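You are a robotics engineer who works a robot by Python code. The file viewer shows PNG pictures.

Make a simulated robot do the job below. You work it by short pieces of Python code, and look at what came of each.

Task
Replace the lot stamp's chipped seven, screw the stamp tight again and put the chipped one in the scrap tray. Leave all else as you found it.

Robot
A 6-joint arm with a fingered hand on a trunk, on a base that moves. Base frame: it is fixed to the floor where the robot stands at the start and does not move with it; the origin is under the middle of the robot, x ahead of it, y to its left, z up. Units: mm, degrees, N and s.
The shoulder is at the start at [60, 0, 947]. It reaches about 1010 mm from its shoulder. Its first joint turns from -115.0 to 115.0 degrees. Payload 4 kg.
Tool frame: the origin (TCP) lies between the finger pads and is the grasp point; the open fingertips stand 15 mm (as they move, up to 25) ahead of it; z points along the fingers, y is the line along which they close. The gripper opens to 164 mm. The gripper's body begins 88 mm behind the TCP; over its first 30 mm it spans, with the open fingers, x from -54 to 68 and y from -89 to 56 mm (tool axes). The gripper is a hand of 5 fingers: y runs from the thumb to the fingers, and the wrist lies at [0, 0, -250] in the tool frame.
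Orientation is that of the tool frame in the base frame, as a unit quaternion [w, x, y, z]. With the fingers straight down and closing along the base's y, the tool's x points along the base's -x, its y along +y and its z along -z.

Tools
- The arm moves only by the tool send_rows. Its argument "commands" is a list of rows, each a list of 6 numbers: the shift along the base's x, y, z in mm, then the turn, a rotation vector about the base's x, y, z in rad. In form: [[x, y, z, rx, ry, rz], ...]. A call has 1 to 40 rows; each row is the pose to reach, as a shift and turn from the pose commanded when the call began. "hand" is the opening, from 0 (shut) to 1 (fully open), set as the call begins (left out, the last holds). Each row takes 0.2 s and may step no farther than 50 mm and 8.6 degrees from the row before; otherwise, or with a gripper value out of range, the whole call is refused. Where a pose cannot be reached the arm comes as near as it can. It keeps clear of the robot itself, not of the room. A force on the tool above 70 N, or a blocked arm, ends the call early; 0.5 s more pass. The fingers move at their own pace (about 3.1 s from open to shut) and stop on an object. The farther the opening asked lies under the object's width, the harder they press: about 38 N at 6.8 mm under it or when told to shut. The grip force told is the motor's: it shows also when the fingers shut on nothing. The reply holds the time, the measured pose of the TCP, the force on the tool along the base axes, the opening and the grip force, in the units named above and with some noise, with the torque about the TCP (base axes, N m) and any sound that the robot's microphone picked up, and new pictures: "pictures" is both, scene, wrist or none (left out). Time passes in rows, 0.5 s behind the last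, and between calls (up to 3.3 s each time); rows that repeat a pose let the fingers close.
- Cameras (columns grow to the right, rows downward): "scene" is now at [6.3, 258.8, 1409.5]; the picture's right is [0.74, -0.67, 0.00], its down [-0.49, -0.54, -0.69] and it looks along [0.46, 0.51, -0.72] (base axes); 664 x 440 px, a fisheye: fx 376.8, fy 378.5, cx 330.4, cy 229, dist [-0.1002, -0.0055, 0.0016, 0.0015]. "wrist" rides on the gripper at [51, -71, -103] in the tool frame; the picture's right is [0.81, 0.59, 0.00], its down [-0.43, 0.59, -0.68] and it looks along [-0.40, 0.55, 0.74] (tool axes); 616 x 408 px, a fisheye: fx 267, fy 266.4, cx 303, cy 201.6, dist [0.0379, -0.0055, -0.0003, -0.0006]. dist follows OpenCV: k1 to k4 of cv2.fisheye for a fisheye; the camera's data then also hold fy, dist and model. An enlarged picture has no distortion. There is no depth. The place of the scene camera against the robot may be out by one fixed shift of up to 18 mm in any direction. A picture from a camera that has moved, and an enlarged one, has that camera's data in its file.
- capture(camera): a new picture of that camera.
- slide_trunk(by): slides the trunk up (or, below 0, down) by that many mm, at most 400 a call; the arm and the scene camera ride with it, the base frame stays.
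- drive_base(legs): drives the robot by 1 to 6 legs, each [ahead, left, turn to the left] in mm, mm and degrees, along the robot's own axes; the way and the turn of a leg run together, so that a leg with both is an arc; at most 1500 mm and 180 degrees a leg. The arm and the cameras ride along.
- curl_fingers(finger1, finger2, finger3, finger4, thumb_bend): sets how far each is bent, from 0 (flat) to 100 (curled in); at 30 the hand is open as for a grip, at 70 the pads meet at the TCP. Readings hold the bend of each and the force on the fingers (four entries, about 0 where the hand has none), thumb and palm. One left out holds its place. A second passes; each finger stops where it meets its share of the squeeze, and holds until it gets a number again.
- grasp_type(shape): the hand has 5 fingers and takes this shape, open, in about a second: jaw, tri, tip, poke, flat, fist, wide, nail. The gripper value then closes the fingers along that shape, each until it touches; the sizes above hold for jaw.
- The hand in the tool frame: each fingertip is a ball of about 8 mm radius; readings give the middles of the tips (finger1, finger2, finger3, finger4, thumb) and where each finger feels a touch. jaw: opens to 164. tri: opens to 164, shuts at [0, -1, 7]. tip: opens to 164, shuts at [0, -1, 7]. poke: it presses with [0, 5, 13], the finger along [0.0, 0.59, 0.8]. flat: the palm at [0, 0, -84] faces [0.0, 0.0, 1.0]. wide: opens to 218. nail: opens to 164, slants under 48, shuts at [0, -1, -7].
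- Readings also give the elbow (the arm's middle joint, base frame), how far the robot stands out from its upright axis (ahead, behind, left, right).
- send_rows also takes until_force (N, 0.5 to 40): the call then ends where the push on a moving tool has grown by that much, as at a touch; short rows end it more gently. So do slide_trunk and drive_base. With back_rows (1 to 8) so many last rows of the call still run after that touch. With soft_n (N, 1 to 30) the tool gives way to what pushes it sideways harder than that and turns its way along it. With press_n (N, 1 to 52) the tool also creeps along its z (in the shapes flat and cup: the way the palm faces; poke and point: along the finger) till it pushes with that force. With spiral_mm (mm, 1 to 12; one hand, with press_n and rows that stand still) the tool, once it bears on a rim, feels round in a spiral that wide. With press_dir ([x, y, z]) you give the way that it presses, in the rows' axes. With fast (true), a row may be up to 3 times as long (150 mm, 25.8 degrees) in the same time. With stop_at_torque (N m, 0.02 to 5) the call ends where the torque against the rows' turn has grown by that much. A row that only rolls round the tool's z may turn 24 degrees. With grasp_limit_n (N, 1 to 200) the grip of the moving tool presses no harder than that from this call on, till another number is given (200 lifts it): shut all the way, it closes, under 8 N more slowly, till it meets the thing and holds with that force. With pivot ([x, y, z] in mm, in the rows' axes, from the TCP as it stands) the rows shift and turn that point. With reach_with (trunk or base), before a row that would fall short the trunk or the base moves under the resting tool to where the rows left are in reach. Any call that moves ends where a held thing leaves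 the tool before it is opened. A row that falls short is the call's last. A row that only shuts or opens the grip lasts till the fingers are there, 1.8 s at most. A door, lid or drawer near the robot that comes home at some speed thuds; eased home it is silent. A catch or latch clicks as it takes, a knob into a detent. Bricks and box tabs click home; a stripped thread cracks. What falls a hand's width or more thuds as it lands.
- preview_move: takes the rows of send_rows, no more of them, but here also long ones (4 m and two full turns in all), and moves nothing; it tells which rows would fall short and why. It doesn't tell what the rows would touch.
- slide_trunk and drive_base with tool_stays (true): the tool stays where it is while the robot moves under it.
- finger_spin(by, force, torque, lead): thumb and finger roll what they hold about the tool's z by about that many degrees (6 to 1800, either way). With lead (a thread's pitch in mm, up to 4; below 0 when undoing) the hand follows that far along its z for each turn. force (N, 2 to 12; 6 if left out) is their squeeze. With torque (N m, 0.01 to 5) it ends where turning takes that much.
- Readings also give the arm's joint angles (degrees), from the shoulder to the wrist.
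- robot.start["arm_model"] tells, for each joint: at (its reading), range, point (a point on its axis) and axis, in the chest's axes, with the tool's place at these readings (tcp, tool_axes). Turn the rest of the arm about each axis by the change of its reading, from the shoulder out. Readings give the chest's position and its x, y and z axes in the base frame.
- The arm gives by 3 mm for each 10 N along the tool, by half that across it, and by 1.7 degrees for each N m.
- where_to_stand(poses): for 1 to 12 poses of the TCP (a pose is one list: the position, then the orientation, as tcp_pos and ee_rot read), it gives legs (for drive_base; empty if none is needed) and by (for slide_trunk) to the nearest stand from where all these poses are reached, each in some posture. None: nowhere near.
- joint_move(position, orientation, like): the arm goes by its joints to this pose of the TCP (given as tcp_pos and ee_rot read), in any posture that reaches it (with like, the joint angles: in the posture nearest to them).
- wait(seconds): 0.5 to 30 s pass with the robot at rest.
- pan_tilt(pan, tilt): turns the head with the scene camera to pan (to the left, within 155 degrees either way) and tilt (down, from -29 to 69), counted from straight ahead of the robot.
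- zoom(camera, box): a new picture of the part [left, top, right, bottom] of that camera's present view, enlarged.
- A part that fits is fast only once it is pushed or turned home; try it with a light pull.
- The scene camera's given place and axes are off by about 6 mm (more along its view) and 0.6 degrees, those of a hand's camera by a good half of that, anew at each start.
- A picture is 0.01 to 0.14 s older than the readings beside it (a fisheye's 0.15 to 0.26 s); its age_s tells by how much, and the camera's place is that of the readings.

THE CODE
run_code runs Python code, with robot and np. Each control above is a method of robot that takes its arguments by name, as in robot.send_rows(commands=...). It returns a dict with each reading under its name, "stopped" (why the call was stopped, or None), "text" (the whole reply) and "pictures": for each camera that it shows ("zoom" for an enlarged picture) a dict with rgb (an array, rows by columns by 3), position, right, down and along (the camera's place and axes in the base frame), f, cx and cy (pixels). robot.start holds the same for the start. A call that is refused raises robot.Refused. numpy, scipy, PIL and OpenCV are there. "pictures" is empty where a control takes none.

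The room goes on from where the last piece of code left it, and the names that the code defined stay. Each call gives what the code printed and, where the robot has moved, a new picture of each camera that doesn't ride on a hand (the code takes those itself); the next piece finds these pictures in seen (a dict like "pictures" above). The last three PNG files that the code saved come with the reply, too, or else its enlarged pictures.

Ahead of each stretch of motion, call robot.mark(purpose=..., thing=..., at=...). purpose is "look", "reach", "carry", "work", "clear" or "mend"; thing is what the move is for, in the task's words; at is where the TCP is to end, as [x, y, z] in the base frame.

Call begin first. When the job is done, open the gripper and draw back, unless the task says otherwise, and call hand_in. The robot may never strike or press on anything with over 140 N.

Request:
begin()

```text
The code runs in /workdir/runs/start0.
time: 0.0
tcp_pos: [508.6, 104.9, 1016.2]
ee_rot: [-0.001, 0.0, 1.0, 0.0]
wrist_force: [0.3, -0.6, 0.0]
wrist_torque: [-0.01, -0.01, -0.01]
gripper_width: 163.9
gripper_force: 0.1
shape: jaw
bend: [30.0, 30.0, 30.0, 30.0, 30.0]
finger forces: [0.0, 0.0, 0.0, 0.1, 0.1, 0.1]
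fingertips: [[86.0, -27.8, 6.9], [53.3, 71.7, 7.0], [-53.5, 73.3, 7.2], [-85.0, -28.7, 7.2], [-0.3, -90.0, 6.9]]
joint angles: [-13.0, 2.6, 0.0, 97.4, 0.0, 80.1, -77.0]
elbow: [112.7, 12.9, 1299.3]
trunk travel left (down, up): [-475.0, 515.0]
robot x, y, heading: [0.6, 1.0, 0.1]
stands out: [605.0, 308.0, 310.0, 308.0]
chest position: [0.3, 0.7, 946.8]
chest axes: [[1.0, 0.0, -0.0009], [0.0, 1.0, -0.0012], [0.0009, 0.0012, 1.0]]
head pan, tilt: [47.8, 46.3]
at 0 s; pictures: scene
```

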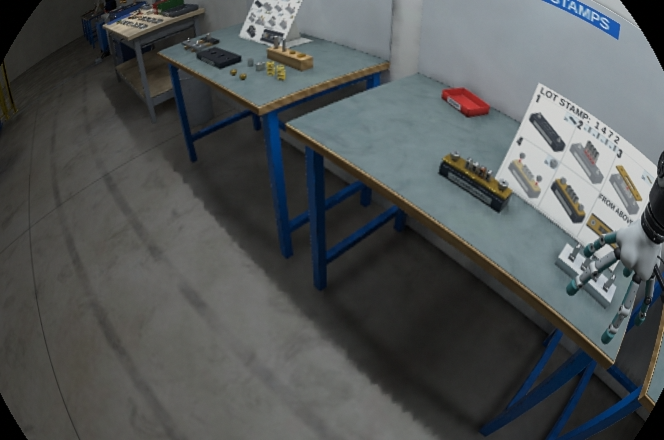

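```python
from PIL import Image
import json
print({k:v for k,v in robot.start.items() if k not in('pictures','text')})
def save(p,name): Image.fromarray(p['rgb']).save(name)
def info(p): return {k:(np.round(v,3).tolist() if not isinstance(v,str) else v) for k,v in p.items() if k!='rgb'}
print(info(robot.start['pictures']['scene']))
r=robot.zoom(camera='scene',box=[490,70,664,260]); save(r['pictures']['zoom'],'a.png'); print(info(r['pictures']['zoom']))
r=robot.zoom(camera='scene',box=[425,135,525,220]); save(r['pictures']['zoom'],'b.png')
r=robot.zoom(camera='scene',box=[540,220,650,320]); save(r['pictures']['zoom'],'c.png')
```

```text
{'stopped': None, 'time': 0.0, 'tcp_pos': [508.6, 104.9, 1016.2], 'ee_rot': [-0.001, 0.0, 1.0, 0.0], 'wrist_force': [0.3, -0.6, 0.0], 'wrist_torque': [-0.01, -0.01, -0.01], 'gripper_width': 163.9, 'gripper_force': 0.1, 'shape': 'jaw', 'bend': [30.0, 30.0, 30.0, 30.0, 30.0], 'finger forces': [0.0, 0.0, 0.0, 0.1, 0.1, 0.1], 'fingertips': [[86.0, -27.8, 6.9], [53.3, 71.7, 7.0], [-53.5, 73.3, 7.2], [-85.0, -28.7, 7.2], [-0.3, -90.0, 6.9]], 'joint angles': [-13.0, 2.6, 0.0, 97.4, 0.0, 80.1, -77.0], 'elbow': [112.7, 12.9, 1299.3], 'trunk travel left (down, up)': [-475.0, 515.0], 'robot x, y, heading': [0.6, 1.0, 0.1], 'stands out': [605.0, 308.0, 310.0, 308.0], 'chest position': [0.3, 0.7, 946.8], 'chest axes': [[1.0, 0.0, -0.0009], [0.0, 1.0, -0.0012], [0.0009, 0.0012, 1.0]], 'head pan, tilt': [47.8, 46.3], 'arm_model': {'at': [-13.05, 2.55, 0.0, 97.36, 0.0, 80.08, -76.95], 'range': [[-112.0, 112.0], [-18.0, 155.0], [0.0, 0.0], [2.0, 147.0], [-164.0, 164.0], [-81.0, 81.0], [-172.0, 172.0]], 'point': [[59.2, -1.0, -99.6], [59.1, -1.1, 0.4], [63.6, -0.2, 106.1], [112.1, 10.8, 351.1], [242.7, 41.1, 367.4], [506.5, 102.2, 320.4], [506.6, 102.3, 250.4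]], 'axis': [[0.0009, 0.0012, -1.0], [-0.2257, 0.9742, 0.0009], [0.0, 0.0, 0.0], [-0.2257, 0.9742, 0.0009], [0.9598, 0.2225, -0.1711], [-0.2257, 0.9742, 0.0009], [0.001, 0.0011, -1.0]], 'slides': [False, False, False, False, False, False, False], 'tcp': [506.8, 102.5, 70.3], 'tool_axes': [[-1.0, 0.0, -0.001], [0.0, 1.0, 0.0011], [0.001, 0.0011, -1.0]]}}
{'position': [6.3, 258.8, 1409.5], 'right': [0.741, -0.672, 0.0], 'down': [-0.486, -0.537, -0.689], 'along': [0.463, 0.511, -0.724], 'f': 376.8, 'cx': 330.4, 'cy': 229.0, 'fy': 378.5, 'dist': [-0.1, -0.006, 0.002, 0.002], 'model': 'fisheye', 'age_s': 0.253}
{'position': [6.3, 258.8, 1409.5], 'right': [0.741, -0.672, 0.0], 'down': [-0.486, -0.537, -0.689], 'along': [0.463, 0.511, -0.724], 'f': 290.7, 'cx': 40.5, 'cy': 623.2, 'age_s': 0.253}
at 0 s; pictures: a.png, b.png, c.png
```

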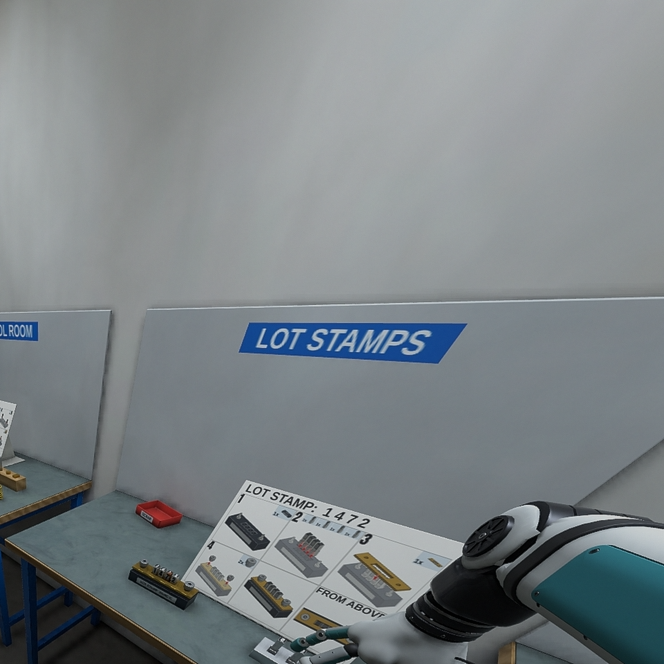

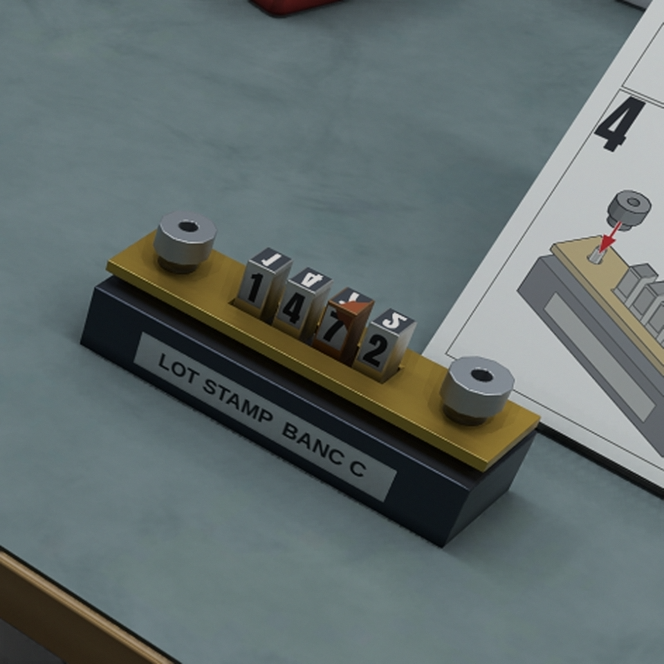

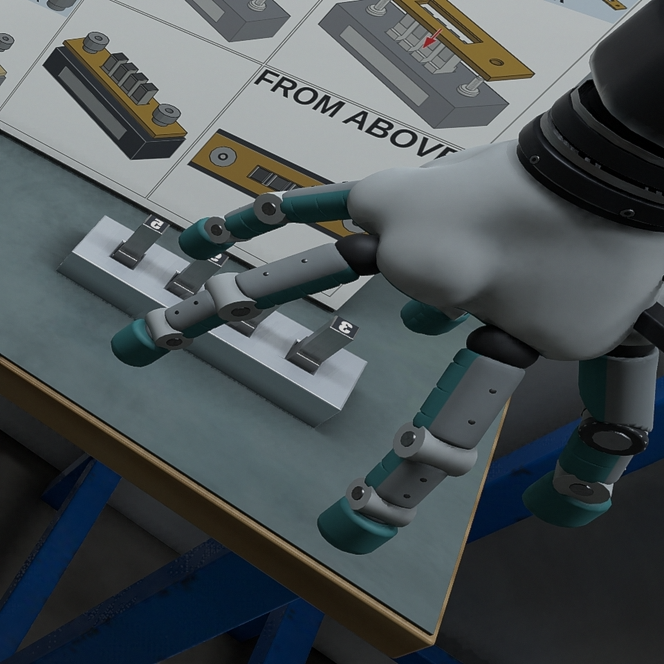

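```python
r=robot.zoom(camera='scene',box=[520,80,620,180]); save(r['pictures']['zoom'],'a.png'); print(info(r['pictures']['zoom']))
r=robot.zoom(camera='scene',box=[500,140,600,240]); save(r['pictures']['zoom'],'b.png')
r=robot.zoom(camera='scene',box=[570,130,650,240]); save(r['pictures']['zoom'],'c.png')
```

```text
{'position': [6.3, 258.8, 1409.5], 'right': [0.741, -0.672, 0.0], 'down': [-0.486, -0.537, -0.689], 'along': [0.463, 0.511, -0.724], 'f': 981.7, 'cx': -563.7, 'cy': 718.9, 'age_s': 0.253}
at 0 s; pictures: a.png, b.png, c.png
```

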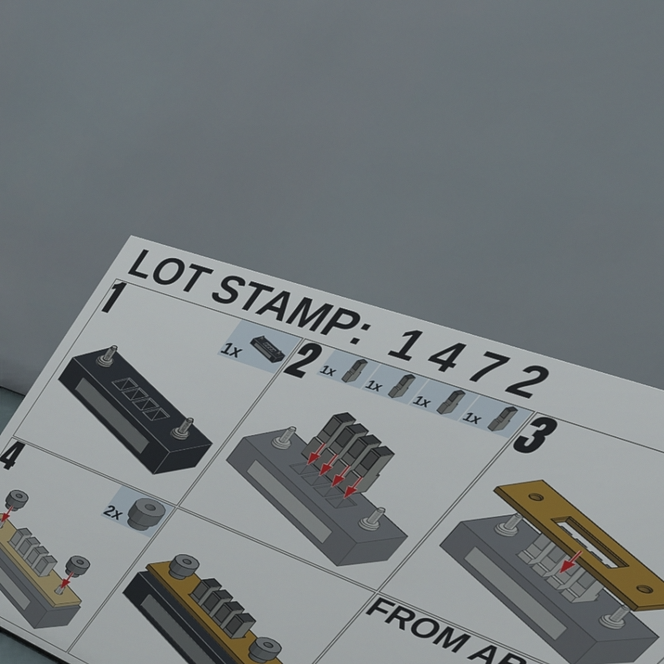

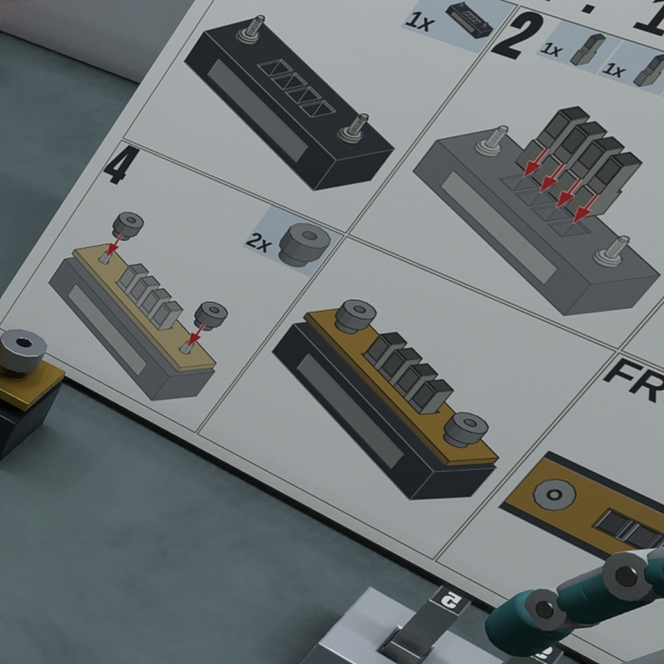

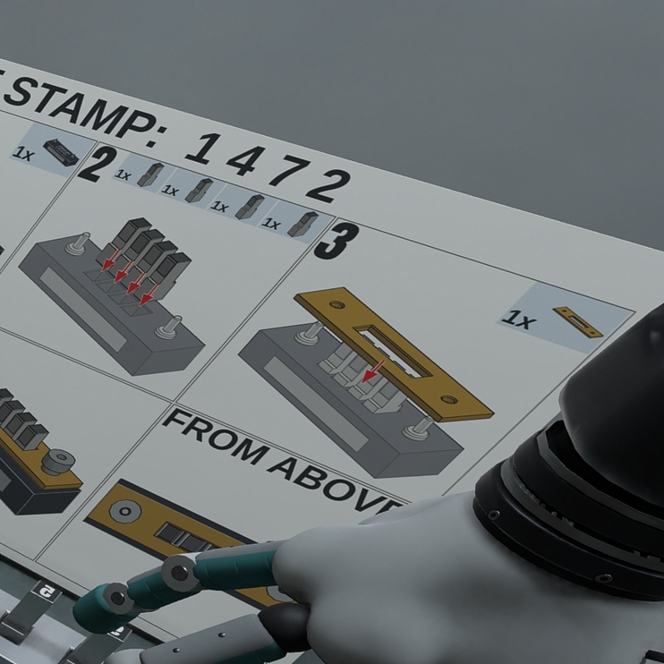

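```python
r=robot.capture(camera='wrist'); w0=r['pictures']['wrist']; print(info(w0))
Image.fromarray(w0['rgb']).resize((1232,816),Image.LANCZOS).save('a.png')
r=robot.capture(camera='scene'); s0=r['pictures']['scene']
Image.fromarray(s0['rgb']).resize((1328,880),Image.LANCZOS).save('b.png')
```

```text
{'position': [456.7, 33.5, 1118.6], 'right': [-0.809, 0.587, 0.002], 'down': [0.434, 0.596, 0.676], 'along': [0.396, 0.548, -0.737], 'f': 267.0, 'cx': 303.0, 'cy': 201.6, 'fy': 266.4, 'dist': [0.038, -0.006, -0.0, -0.001], 'model': 'fisheye', 'age_s': 0.21}
at 0 s; pictures: a.png, b.png
```

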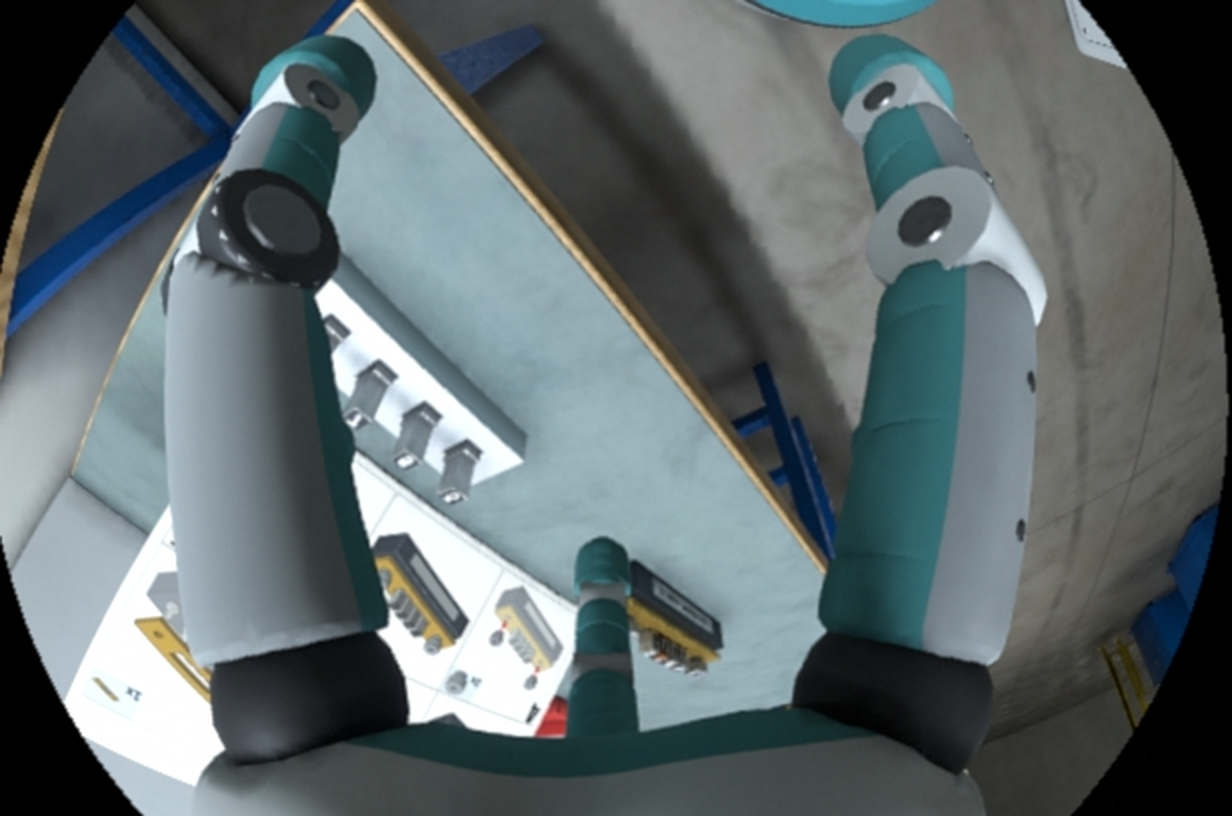

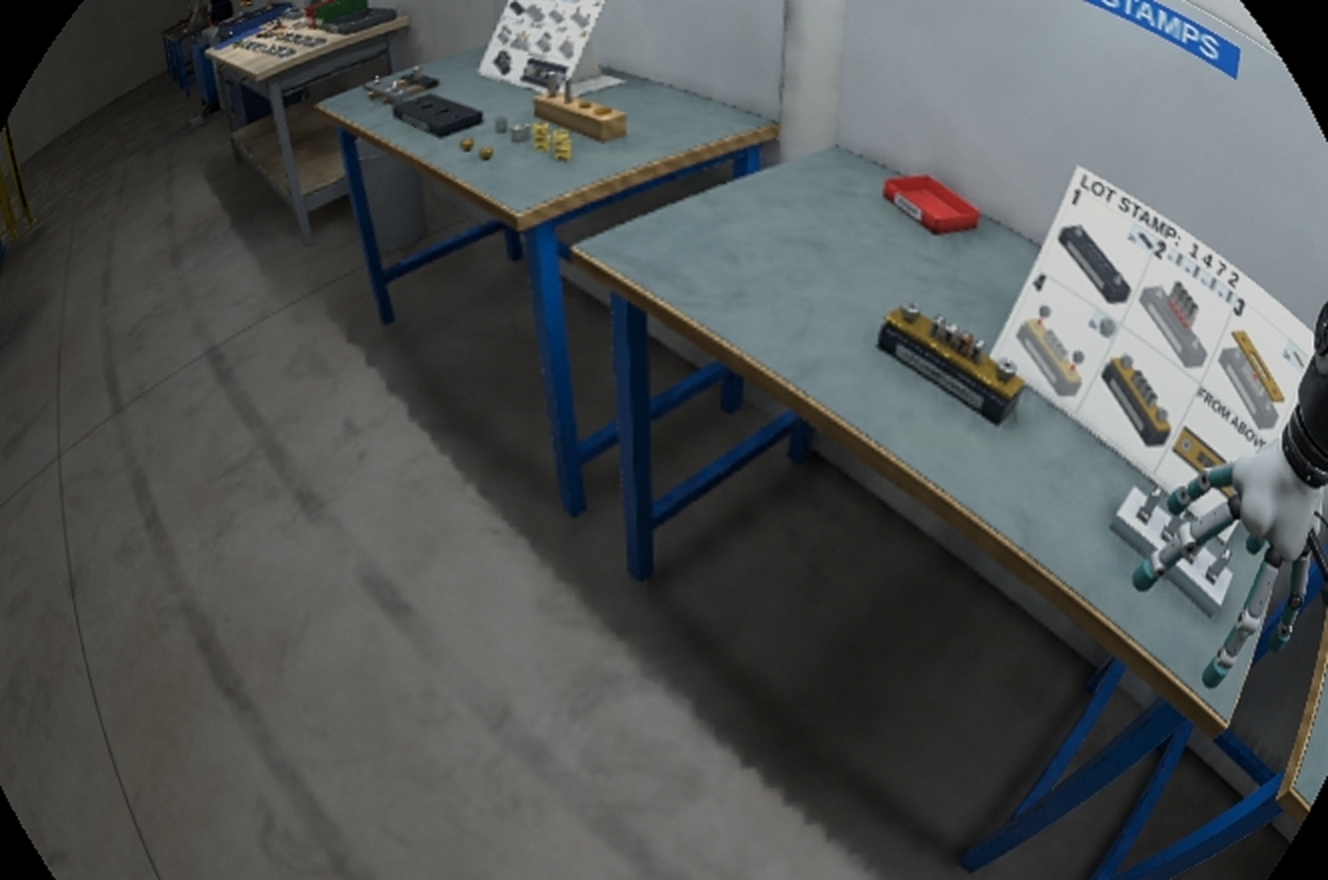

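```python
import cv2
from scipy.spatial.transform import Rotation as Rot
def ray(p,u,v):
    f=p['f']; fy=p.get('fy',f)
    x=(u-p['cx'])/f; y=(v-p['cy'])/fy
    if p.get('model')=='fisheye':
        k=p['dist']; td=np.hypot(x,y); t=td
        for _ in range(30):
            g=t*(1+k[0]*t**2+k[1]*t**4+k[2]*t**6+k[3]*t**8)-td
            dg=1+3*k[0]*t**2+5*k[1]*t**4+7*k[2]*t**6+9*k[3]*t**8
            t-=g/dg
        s=np.sin(t)/max(td,1e-9); c=np.array([x*s,y*s,np.cos(t)])
    else: c=np.array([x,y,1.])
    d=c[0]*np.array(p['right'])+c[1]*np.array(p['down'])+c[2]*np.array(p['along'])
    return np.array(p['position'],float), d/np.linalg.norm(d)
def proj(p,X):
    d=np.array(X,float)-np.array(p['position'])
    c=np.array([d@np.array(p['right']),d@np.array(p['down']),d@np.array(p['along'])])
    f=p['f']; fy=p.get('fy',f)
    if p.get('model')=='fisheye':
        k=p['dist']; r=np.hypot(c[0],c[1]); t=np.arctan2(r,c[2])
        td=t*(1+k[0]*t**2+k[1]*t**4+k[2]*t**6+k[3]*t**8)
        return np.array([p['cx']+f*td*c[0]/max(r,1e-9),p['cy']+fy*td*c[1]/max(r,1e-9)])
    return np.array([p['cx']+f*c[0]/c[2],p['cy']+fy*c[1]/c[2]])
def onz(p,u,v,z):
    o,d=ray(p,u,v); return o+d*(z-o[2])/d[2]
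def tri(*obs):
    A=np.zeros((3,3)); b=np.zeros(3); rs=[]
    for p,u,v in obs:
        o,d=ray(p,u,v); M=np.eye(3)-np.outer(d,d); A+=M; b+=M@o; rs.append((o,M))
    X=np.linalg.solve(A,b)
    return X,[round(float(np.linalg.norm(M@(X-o))),2) for o,M in rs]
def zoom(cam,box,name=None):
    p=robot.zoom(camera=cam,box=[int(b) for b in box])['pictures']['zoom']
    if name: save(p,name)
    return p
np.set_printoptions(precision=1,suppress=True)
print('corner',tri((s0,1228/2,727/2),(w0,360/2,2/2)))
zw1=zoom('wrist',[155,120,285,260],'a.png')
zw2=zoom('wrist',[300,270,380,350],'b.png')
zs1=zoom('scene',[545,230,630,315],'c.png')
zs2=zoom('scene',[425,135,525,220])
```

```text
corner (array([547.9, -38.1, 843.5]), [6.91, 6.91])
at 0 s; pictures: a.png, b.png, c.png
```

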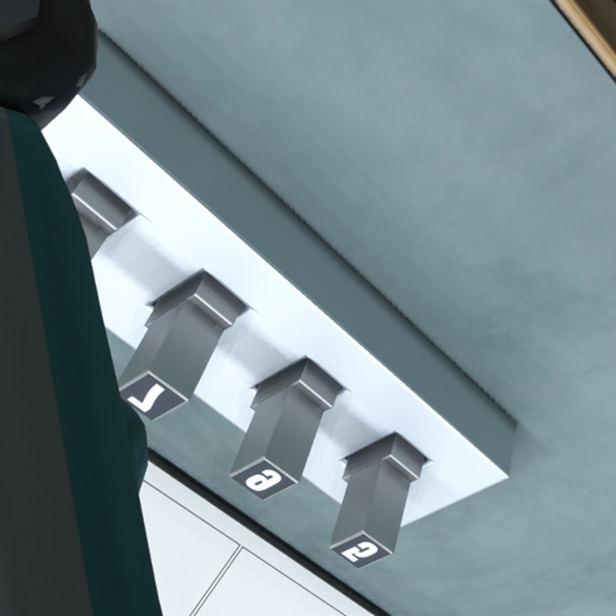

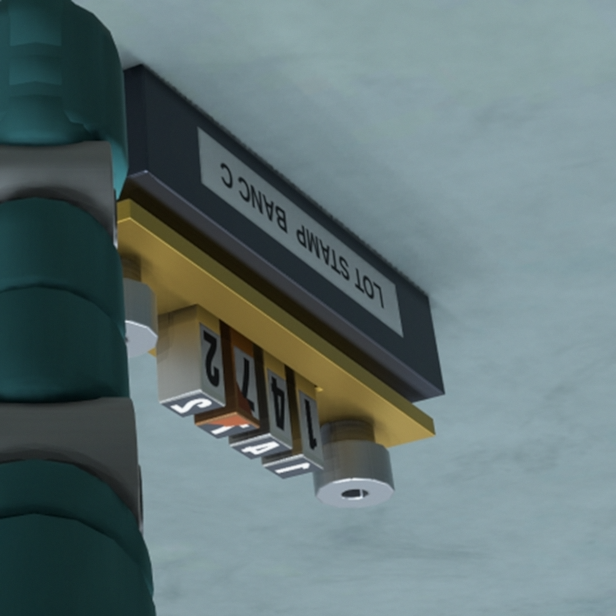

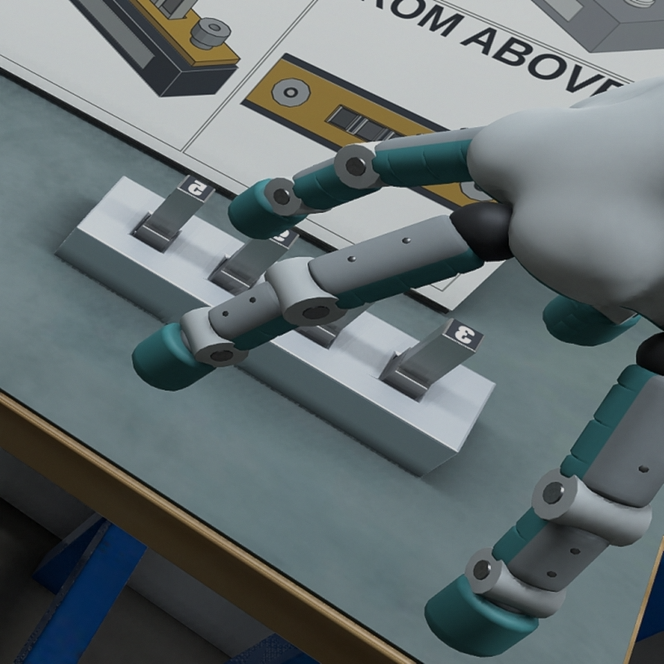

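```python
print('stamp bottom front right',tri((zs2,443,547),(zw2,141,65)))
print('stamp bottom front left',tri((zs2,81,343),(zw2,429,295)))
print('stamp top front right',tri((zs2,467,482),(zw2,147,171)))
print('stamp top front left',tri((zs2,96,287),(zw2,444,393)))
print('plate top FR',tri((zs2,485,463),(zw2,130,217)))
print('plate top FL',tri((zs2,107,262),(zw2,435,434)))
print('nut L',tri((zs2,187,227),(zw2,354,493)))
print('type 2',tri((zs2,395,321),(zw2,192,405)))
print('rack top FL',tri((zs1,77,228),(zw1,509,476)))
print('rack bot FL',tri((zs1,56,254),(zw1,516,423)))
print('5 top',tri((zs1,196,188),(zw1,361,551)))
zt=zoom('scene',[435,75,500,130],'a.png')
zq=zoom('wrist',[165,185,205,225],'b.png')
zr=zoom('scene',[455,150,500,195],'c.png')
```

```text
stamp bottom front right (array([703.9, 426.2, 842.2]), [1.23, 1.23])
stamp bottom front left (array([702. , 615.5, 846.1]), [1.97, 1.97])
stamp top front right (array([706. , 429.6, 875.6]), [0.61, 0.61])
stamp top front left (array([702.1, 615.5, 880. ]), [2.89, 2.89])
plate top FR (array([710.3, 427.4, 887.4]), [2.52, 2.52])
plate top FL (array([708.1, 616.3, 891.6]), [3.54, 3.54])
nut L (array([731. , 593.9, 911.9]), [3.77, 3.77])
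type 2 (array([731.1, 490.7, 915.4]), [3.04, 3.04])
rack top FL (array([679. , 237.5, 860.2]), [0.14, 0.14])
rack bot FL (array([678.9, 236.6, 834.7]), [1.27, 1.27])
5 top (array([712.9, 206.1, 897.8]), [0.95, 0.95])
at 0 s; pictures: a.png, b.png, c.png
```

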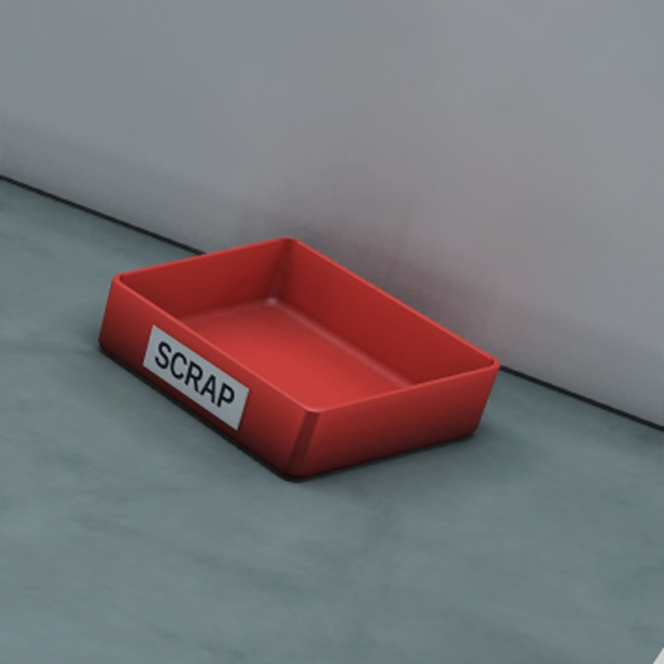

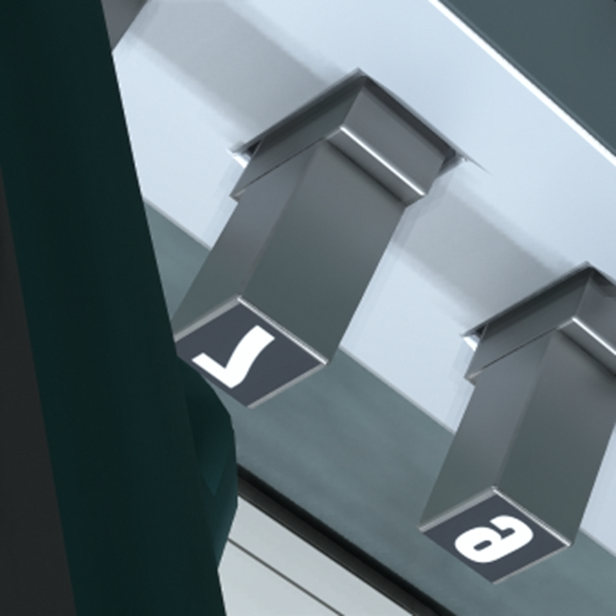

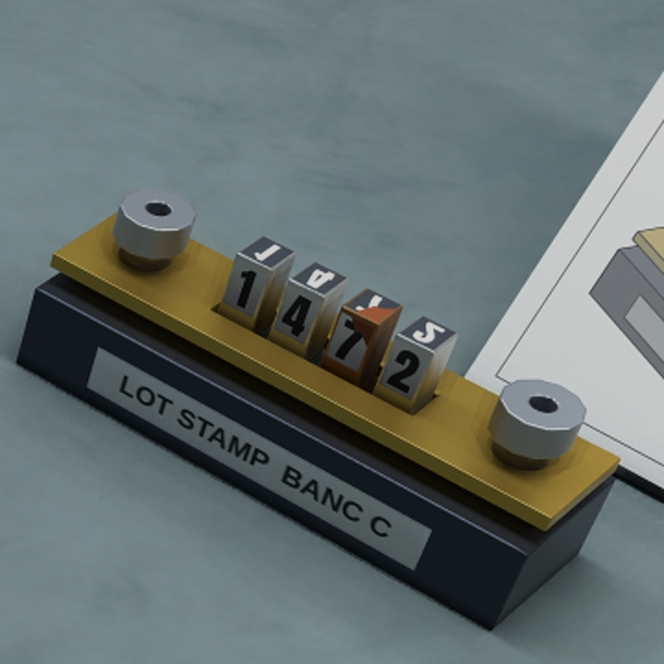

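```python
def projN(p,X):
    d=X-np.array(p['position'])
    c=np.stack([d@np.array(p['right']),d@np.array(p['down']),d@np.array(p['along'])],-1)
    f=p['f']; fy=p.get('fy',f)
    if p.get('model')=='fisheye':
        k=p['dist']; r=np.hypot(c[...,0],c[...,1]); t=np.arctan2(r,c[...,2])
        td=t*(1+k[0]*t**2+k[1]*t**4+k[2]*t**6+k[3]*t**8)
        return p['cx']+f*td*c[...,0]/np.maximum(r,1e-9),p['cy']+fy*td*c[...,1]/np.maximum(r,1e-9)
    return p['cx']+f*c[...,0]/c[...,2],p['cy']+fy*c[...,1]/c[...,2]
def top(p,cx,cy,z,hx,hy,s=6,grid=10):
    # picture: up = +x, left = +y
    xs=cx+hx-np.arange(int(2*hx*s))/s; ys=cy+hy-np.arange(int(2*hy*s))/s
    X,Y=np.meshgrid(xs,ys,indexing='ij')
    u,v=projN(p,np.stack([X,Y,np.full_like(X,z)],-1))
    im=cv2.remap(p['rgb'],u.astype('f4'),v.astype('f4'),cv2.INTER_CUBIC)
    if grid:
        for x in np.arange(np.ceil((cx-hx)/grid)*grid,cx+hx,grid):
            r=int(round((cx+hx-x)*s)); cv2.line(im,(0,r),(8,r),(0,255,0),1); cv2.putText(im,str(int(x)),(10,r+4),0,0.35,(0,255,0),1)
        for y in np.arange(np.ceil((cy-hy)/grid)*grid,cy+hy,grid):
            c=int(round((cy+hy-y)*s)); cv2.line(im,(c,0),(c,8),(0,255,0),1); cv2.putText(im,str(int(y)),(c-10,20),0,0.35,(0,255,0),1)
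    return im
a=top(zr,731,520,914,30,100); b=top(zw1,712,150,898,30,100); c=top(zs1,712,150,898,30,100)
Image.fromarray(np.vstack([a,b,c])).save('a.png')
for n,(u,v) in dict(a=(118,276),b=(288,238),c=(499,363),d=(312,411)).items(): print(onz(zt,u,v,872))
for n,(u,v) in dict(a=(100,345),d=(294,481),c=(474,435)).items(): print(onz(zt,u,v,842))
for u,v in [(1078,166),(990,355),(572,250),(838,147),(1228,727)]: print(onz(s0,u/2,v/2,842))
print(onz(zs1,458,311,842), onz(zs1,0,75,842))
```

```text
[1109.5  872.2  872. ]
[1209.   840.1  872. ]
[1163.8  699.8  872. ]
[1058.5  732.6  872. ]
[1099.4  867.1  842. ]
[1052.2  727.9  842. ]
[1153.  695.  842.]
[1818.3  701.7  842. ]
[823.5 503.2 842. ]
[ 557.  1062.6  842. ]
[1226.6 1063.9  842. ]
[550.5 -31.9 842. ]
[798.   69.3 842. ] [799.6 323.7 842. ]
at 0 s; pictures: a.png
```

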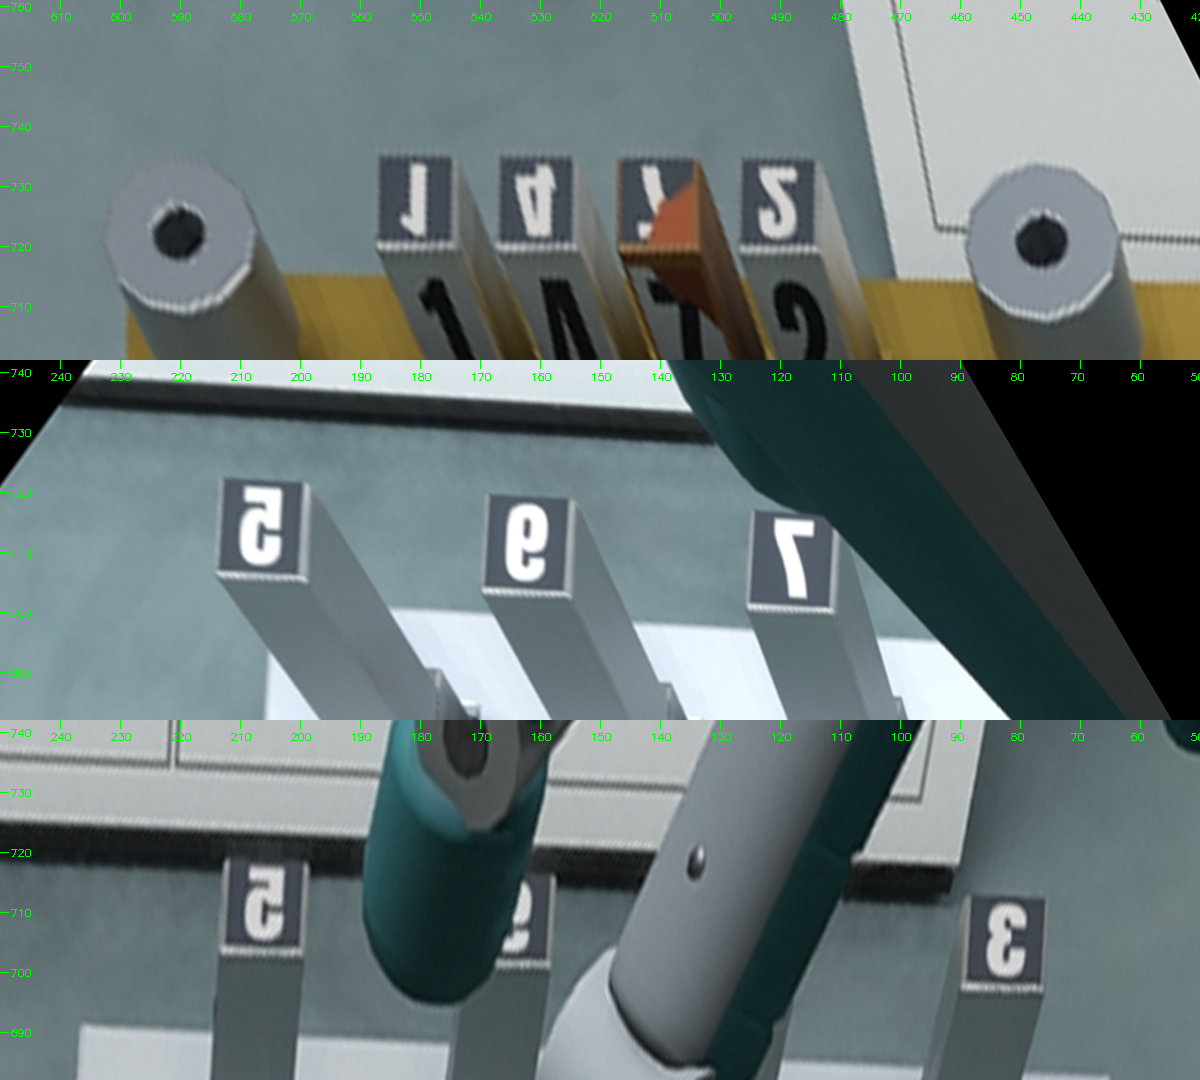

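```python
from scipy.optimize import least_squares
AM=robot.start['arm_model']
def fk(q):
    R=np.eye(3); t=np.zeros(3); pts=[]
    for i in range(7):
        a=np.array(AM['axis'][i]); p=np.array(AM['point'][i])
        pts.append(R@p+t)
        if np.linalg.norm(a)<.5: continue
        Ri=Rot.from_rotvec(a/np.linalg.norm(a)*np.radians(q[i]-AM['at'][i])).as_matrix()
        t=R@(p-Ri@p)+t; R=R@Ri
    return R@np.array(AM['tcp'])+t, R@np.array(AM['tool_axes']).T, pts
def ik(P,Rm,chest,q0):
    idx=[0,1,3,4,5,6]
    lo=[AM['range'][i][0] for i in idx]; hi=[AM['range'][i][1] for i in idx]
    def full(x): q=np.zeros(7); q[idx]=x; return q
    def res(x):
        p,R,_=fk(full(x)); return np.r_[p+chest-P, 300*Rot.from_matrix(R@Rm.T).as_rotvec()]
    s=least_squares(res,np.clip(np.array(q0,float)[idx],np.array(lo)+.1,np.array(hi)-.1),bounds=(lo,hi))
    return full(s.x), round(float(np.linalg.norm(s.fun)),1)
R0=np.array([[-1,0,0],[0,1,0],[0,0,-1.]])
def Rz(d): return Rot.from_euler('z',d,degrees=True).as_matrix()
def Ry(d): return Rot.from_euler('y',d,degrees=True).as_matrix()
def Rx(d): return Rot.from_euler('x',d,degrees=True).as_matrix()
def down(psi): return Rz(psi)@R0
def quat(Rm): x,y,z,w=Rot.from_matrix(Rm).as_quat(); return [w,x,y,z]
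def rotm(q): return Rot.from_quat([q[1],q[2],q[3],q[0]]).as_matrix()
for chest in ([190,560,1047.],[190,560,1100.],[200,580,1150.]):
    chest=np.array(chest); print(chest)
    for n,P,Rm,j6 in [('nutL',[728,590,910],down(-90),0),('nutR',[728,446,910],down(-90),0),('hi',[728,520,1000],down(-90),0),('park',[620,590,860],down(-90),0),('rack',[708,118,890],down(90),130),('rackhi',[708,118,980],down(90),130),
        ('tray45',[1110,775,890],Rz(14)@Ry(-45)@down(-90),0),('tray40',[1110,775,890],Rz(14)@Ry(-38)@down(-90),0),('tray45hi',[1090,770,950],Rz(14)@Ry(-45)@down(-90),0)]:
        print(' ',n,*ik(np.array(P,float),Rm,chest,[0,30,0,80,0,60,j6]))
zg=zoom('wrist',[30,220,300,408],'a.png')
```

```text
[ 190.  560. 1047.]
  nutL [ -3.7  16.2   0.  111.4  -0.1  52.5   3.8] 0.0
  nutR [ 13.2  17.9   0.  109.   -0.1  53.2 -13.2] 0.0
  hi [  4.6   9.9   0.  105.6  -0.1  64.6  -4.6] 0.0
  park [ -4.8   6.9   0.  132.8  -0.1  40.3   4.9] 0.0
  rack [ 43.8  40.5   0.   76.6  -0.1  62.8 136.2] 0.0
  rackhi [ 43.8  35.9   0.   71.   -0.1  73.1 136.2] 0.0
  tray45 [-14.1  59.8   0.   53.7  -0.3  21.6   0.4] 0.0
  tray40 [-14.1  64.5   0.   42.1  -0.2  35.5   0.2] 0.0
  tray45hi [-14.1  51.3   0.   60.1  -0.3  23.6   0.3] 0.0
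[ 190.  560. 1100.]
  nutL [ -3.7  21.3   0.  113.2  -0.1  45.6   3.8] 0.0
  nutR [ 13.2  22.8   0.  110.8  -0.1  46.4 -13.2] 0.0
  hi [  4.6  13.3   0.  109.3  -0.1  57.4  -4.6] 0.0
  park [ -4.8  14.4   0.  133.7  -0.1  31.9   4.9] 0.0
  rack [ 43.8  44.4   0.   78.2  -0.1  57.4 136.2] 0.0
  rackhi [ 43.8  38.3   0.   74.8  -0.1  66.9 136.2] 0.0
  tray45 [-14.1  64.2   0.   53.4  -0.4  17.4   0.4] 0.0
  tray40 [-14.1  68.3   0.   42.6  -0.2  31.1   0.2] 0.0
  tray45hi [-14.1  54.9   0.   61.6  -0.4  18.6   0.4] 0.0
[ 200.  580. 1150.]
  nutL [ -1.4  25.5   0.  116.   -0.1  38.5   1.4] 0.0
  nutR [ 15.8  27.6   0.  112.5  -0.1  39.9 -15.7] 0.0
  hi [  7.1  16.3   0.  113.3  -0.1  50.3  -7.1] 0.0
  park [ -1.8  21.3   0.  135.3  -0.2  23.5   1.9] 0.0
  rack [ 45.7  49.8   0.   76.5  -0.1  53.7 134.3] 0.0
  rackhi [ 45.7  42.6   0.   75.1  -0.1  62.3 134.3] 0.0
  tray45 [-12.7  66.1   0.   57.6   4.4  11.4  -5.3] 0.0
  tray40 [-12.8  69.1   0.   48.7   1.8  24.3  -2.6] 0.0
  tray45hi [-12.7  56.4   0.   66.6   4.3  12.2  -5.1] 0.0
at 0 s; pictures: a.png
```

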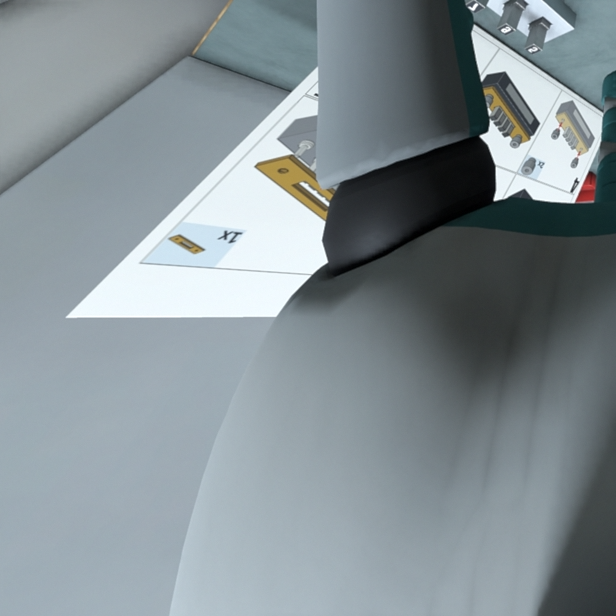

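```python
za=zoom('scene',[520,80,620,180]); zb=zoom('scene',[490,150,580,240],'a.png'); zc=zoom('scene',[490,70,664,260])
print('1x plate icon',tri((zg,185,245),(zc,429,563)))
print('bottom edge',onz(zs1,458,311,842), onz(zs1,0,75,842))
o,d=ray(za,132,236); 
for x in (850,880,900,920,950): print('TL',o+d*(x-o[0])/d[0])
o,d=ray(zg,66,318)
for x in (850,880,900,920,950): print('TR',o+d*(x-o[0])/d[0])
for ch in ([150,520,947.],[170,530,947.],[170,530,1000.]):
    chest=np.array(ch); print(chest)
    for n,P,Rm,j6 in [('nutL',[728,590,910],down(-90),0),('hi',[728,520,1000],down(-90),0),('park',[620,590,860],down(-90),0),('rack',[708,118,890],down(90),130),('rackhi',[708,118,980],down(90),130),
        ('tray45',[1110,775,890],Rz(14)@Ry(-45)@down(-90),0),('tray35',[1110,775,890],Rz(14)@Ry(-35)@down(-90),0)]:
        print(' ',n,*ik(np.array(P,float),Rm,chest,[0,30,0,80,0,60,j6]))
```

```text
1x plate icon (array([ 931.9,   85.5, 1072.2]), [12.64, 12.64])
bottom edge [798.   69.3 842. ] [799.6 323.7 842. ]
TL [ 850.   464.1 1144.8]
TL [ 880.   471.4 1135.4]
TL [ 900.   476.2 1129.1]
TL [ 920.   481.1 1122.8]
TL [ 950.   488.4 1113.4]
TR [ 850.    47.5 1120.5]
TR [ 880.    48.6 1120.7]
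TR [ 900.    49.3 1120.8]
TR [ 920.    50.  1120.9]
TR [ 950.   51. 1121.]
[150. 520. 947.]
  nutL [-7.8 16.   0.  96.1 -0.1 67.9  7.9] 0.0
  hi [-0.2 12.5  0.  87.8 -0.1 79.8  0.2] 0.0
  park [ -9.9   3.    0.  120.1  -0.1  57.    9.9] 0.0
  rack [ 38.8  36.2   0.   69.1  -0.1  74.7 141.3] 0.0
  rackhi [ 38.7  31.3   0.   64.9  -0.1  81.  141.3] 16.7
  tray45 [-16.3  75.    0.   11.8  -2.2  47.6   3.1] 6.9
  tray35 [-16.2  73.8   0.   11.8  -1.5  55.3   2.6] 36.8
[170. 530. 947.]
  nutL [ -7.   12.8   0.  100.4  -0.1  66.9   7. ] 0.0
  hi [ 1.   9.2  0.  91.9 -0.1 78.9 -1. ] 0.0
  park [ -8.9  -0.3   0.  123.8  -0.1  56.5   9. ] 0.0
  rack [ 40.6  34.5   0.   71.7  -0.1  73.7 139.4] 0.0
  rackhi [ 40.6  30.1   0.   66.6  -0.1  81.  139.4] 13.9
  tray45 [-16.   63.    0.   33.5  -2.3  38.6   3.2] 0.0
  tray35 [-15.9  73.2   0.   11.8  -1.3  57.8   2.2] 19.4
[ 170.  530. 1000.]
  nutL [ -7.   15.8   0.  104.4  -0.1  59.9   7. ] 0.0
  hi [ 1.  10.6  0.  97.7 -0.1 71.7 -1. ] 0.0
  park [ -8.9   4.7   0.  126.9  -0.1  48.5   9. ] 0.0
  rack [ 40.6  36.9   0.   75.7  -0.1  67.4 139.4] 0.0
  rackhi [ 40.6  33.5   0.   68.1  -0.1  78.4 139.4] 0.0
  tray45 [-16.   64.5   0.   38.3  -2.7  32.4   3.7] 0.0
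  tray35 [-15.9  77.    0.   11.8  -1.4  54.8   2.3] 13.0
at 0 s; pictures: a.png
```

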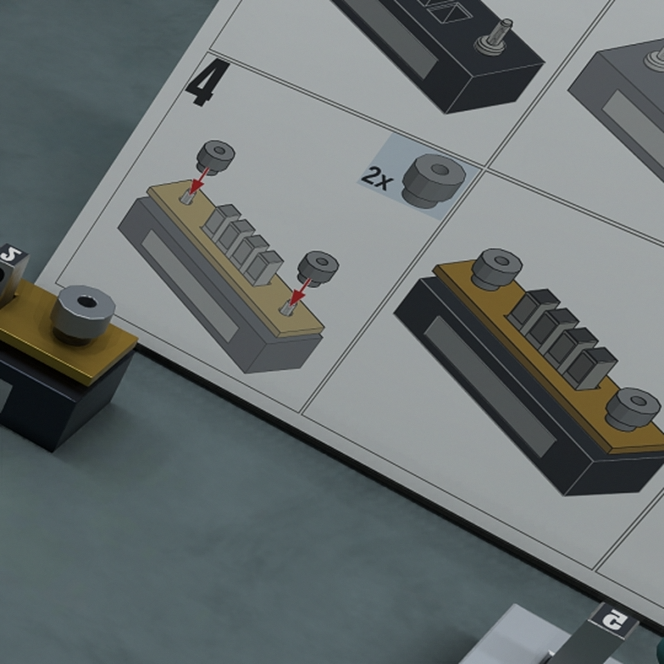

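```python
def show(r,keys=('time','stopped','tcp_pos','ee_rot','wrist_force','wrist_torque','gripper_width','gripper_force','finger forces','fingertips','joint angles')):
    for k in keys:
        if k in r: print(k,':',r[k])
    for k in r:
        if k not in robot.start and k not in('text','pictures'): print(k,':',r[k])
robot.mark(purpose='reach',thing="the stamp's left nut",at=[688,635,1076])
r=robot.grasp_type(shape='tip'); print(r['text'])
r=robot.slide_trunk(by=55); 
r=robot.drive_base(legs=[[180,530,0]]); print(r['text'])
last=r
```

```text
time: 0.9
tcp_pos: [508.2, 104.6, 1016.4]
ee_rot: [-0.001, 0.0, 1.0, 0.0]
wrist_force: [0.2, 0.3, -0.8]
wrist_torque: [-0.01, 0.02, 0.01]
gripper_width: 163.9
gripper_force: 0.1
shape: tip
bend: [8.0, 30.0, 30.0, 8.0, 21.0]
finger forces: [0.1, 0.0, 0.0, 0.0, 0.0, 0.0]
fingertips: [[110.0, -35.8, -8.4], [53.3, 71.7, 7.0], [-53.5, 73.3, 7.2], [-110.1, -36.3, -9.1], [-0.3, -90.0, 6.9]]
joint angles: [-13.1, 2.5, 0.0, 97.4, -0.1, 80.2, -76.9]
elbow: [112.7, 12.9, 1299.3]
trunk travel left (down, up): [-475.0, 515.0]
robot x, y, heading: [0.6, 1.0, 0.1]
stands out: [632.0, 308.0, 310.0, 308.0]
chest position: [0.3, 0.7, 946.8]
chest axes: [[1.0, 0.0, -0.0009], [0.0, 1.0, -0.0012], [0.0009, 0.0012, 1.0]]
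head pan, tilt: [47.8, 46.3]
time: 5.5
tcp_pos: [694.5, 641.9, 1071.7]
ee_rot: [0.0, 0.001, 1.0, -0.001]
wrist_force: [0.0, -0.7, 0.1]
wrist_torque: [0.01, 0.01, 0.0]
gripper_width: 163.9
gripper_force: 0.0
shape: tip
bend: [0.0, 30.0, 30.0, 0.0, 30.0]
finger forces: [0.1, 0.0, 0.0, 0.0, 0.0, 0.0]
fingertips: [[113.6, -36.4, -10.8], [53.3, 71.7, 7.0], [-53.5, 73.3, 7.2], [-113.5, -36.3, -10.8], [-0.3, -90.0, 6.9]]
joint angles: [-12.9, 2.4, 0.0, 97.3, 0.0, 80.3, -77.1]
elbow: [296.4, 550.6, 1351.3]
trunk travel left (down, up): [-529.0, 461.0]
robot x, y, heading: [184.8, 542.4, -0.1]
stands out: [634.0, 342.0, 320.0, 319.0]
chest position: [185.7, 541.3, 1000.1]
chest axes: [[1.0, -0.0032, -0.0007], [0.0032, 1.0, -0.0007], [0.0007, 0.0007, 1.0]]
head pan, tilt: [47.8, 46.3]
at 5 s; pictures: scene
```

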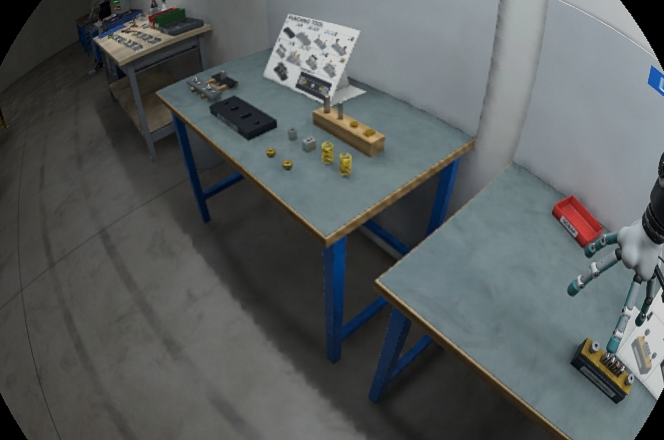

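```python
robot.mark(purpose='look',thing='the lot stamp',at=last['tcp_pos'])
r=robot.pan_tilt(pan=-25,tilt=43); last=r
s1=r['pictures']['scene']; print(info(s1))
def zat(cam,X,half,name=None,ref=None):
    p=ref or robot.capture(camera=cam)['pictures'][cam]
    u,v=proj(p,X); H,W=p['rgb'].shape[:2]
    u=min(max(u,half),W-half); v=min(max(v,half),H-half)
    return zoom(cam,[round(u-half),round(v-half),round(u+half),round(v+half)],name)
z1=zat('scene',[728,520,890],55,'a.png')
z2=zat('scene',[708,140,880],45,'b.png')
w1=robot.capture(camera='wrist')['pictures']['wrist']
Image.fromarray(w1['rgb']).resize((1232,816),Image.LANCZOS).save('c.png')
```

```text
{'position': [217.8, 685.3, 1469.6], 'right': [-0.426, -0.905, 0.001], 'down': [-0.618, 0.29, -0.731], 'along': [0.661, -0.312, -0.683], 'f': 376.8, 'cx': 330.4, 'cy': 229.0, 'fy': 378.5, 'dist': [-0.1, -0.006, 0.002, 0.002], 'model': 'fisheye', 'age_s': 0.253}
at 7 s; pictures: scene, a.png, b.png, c.png
```

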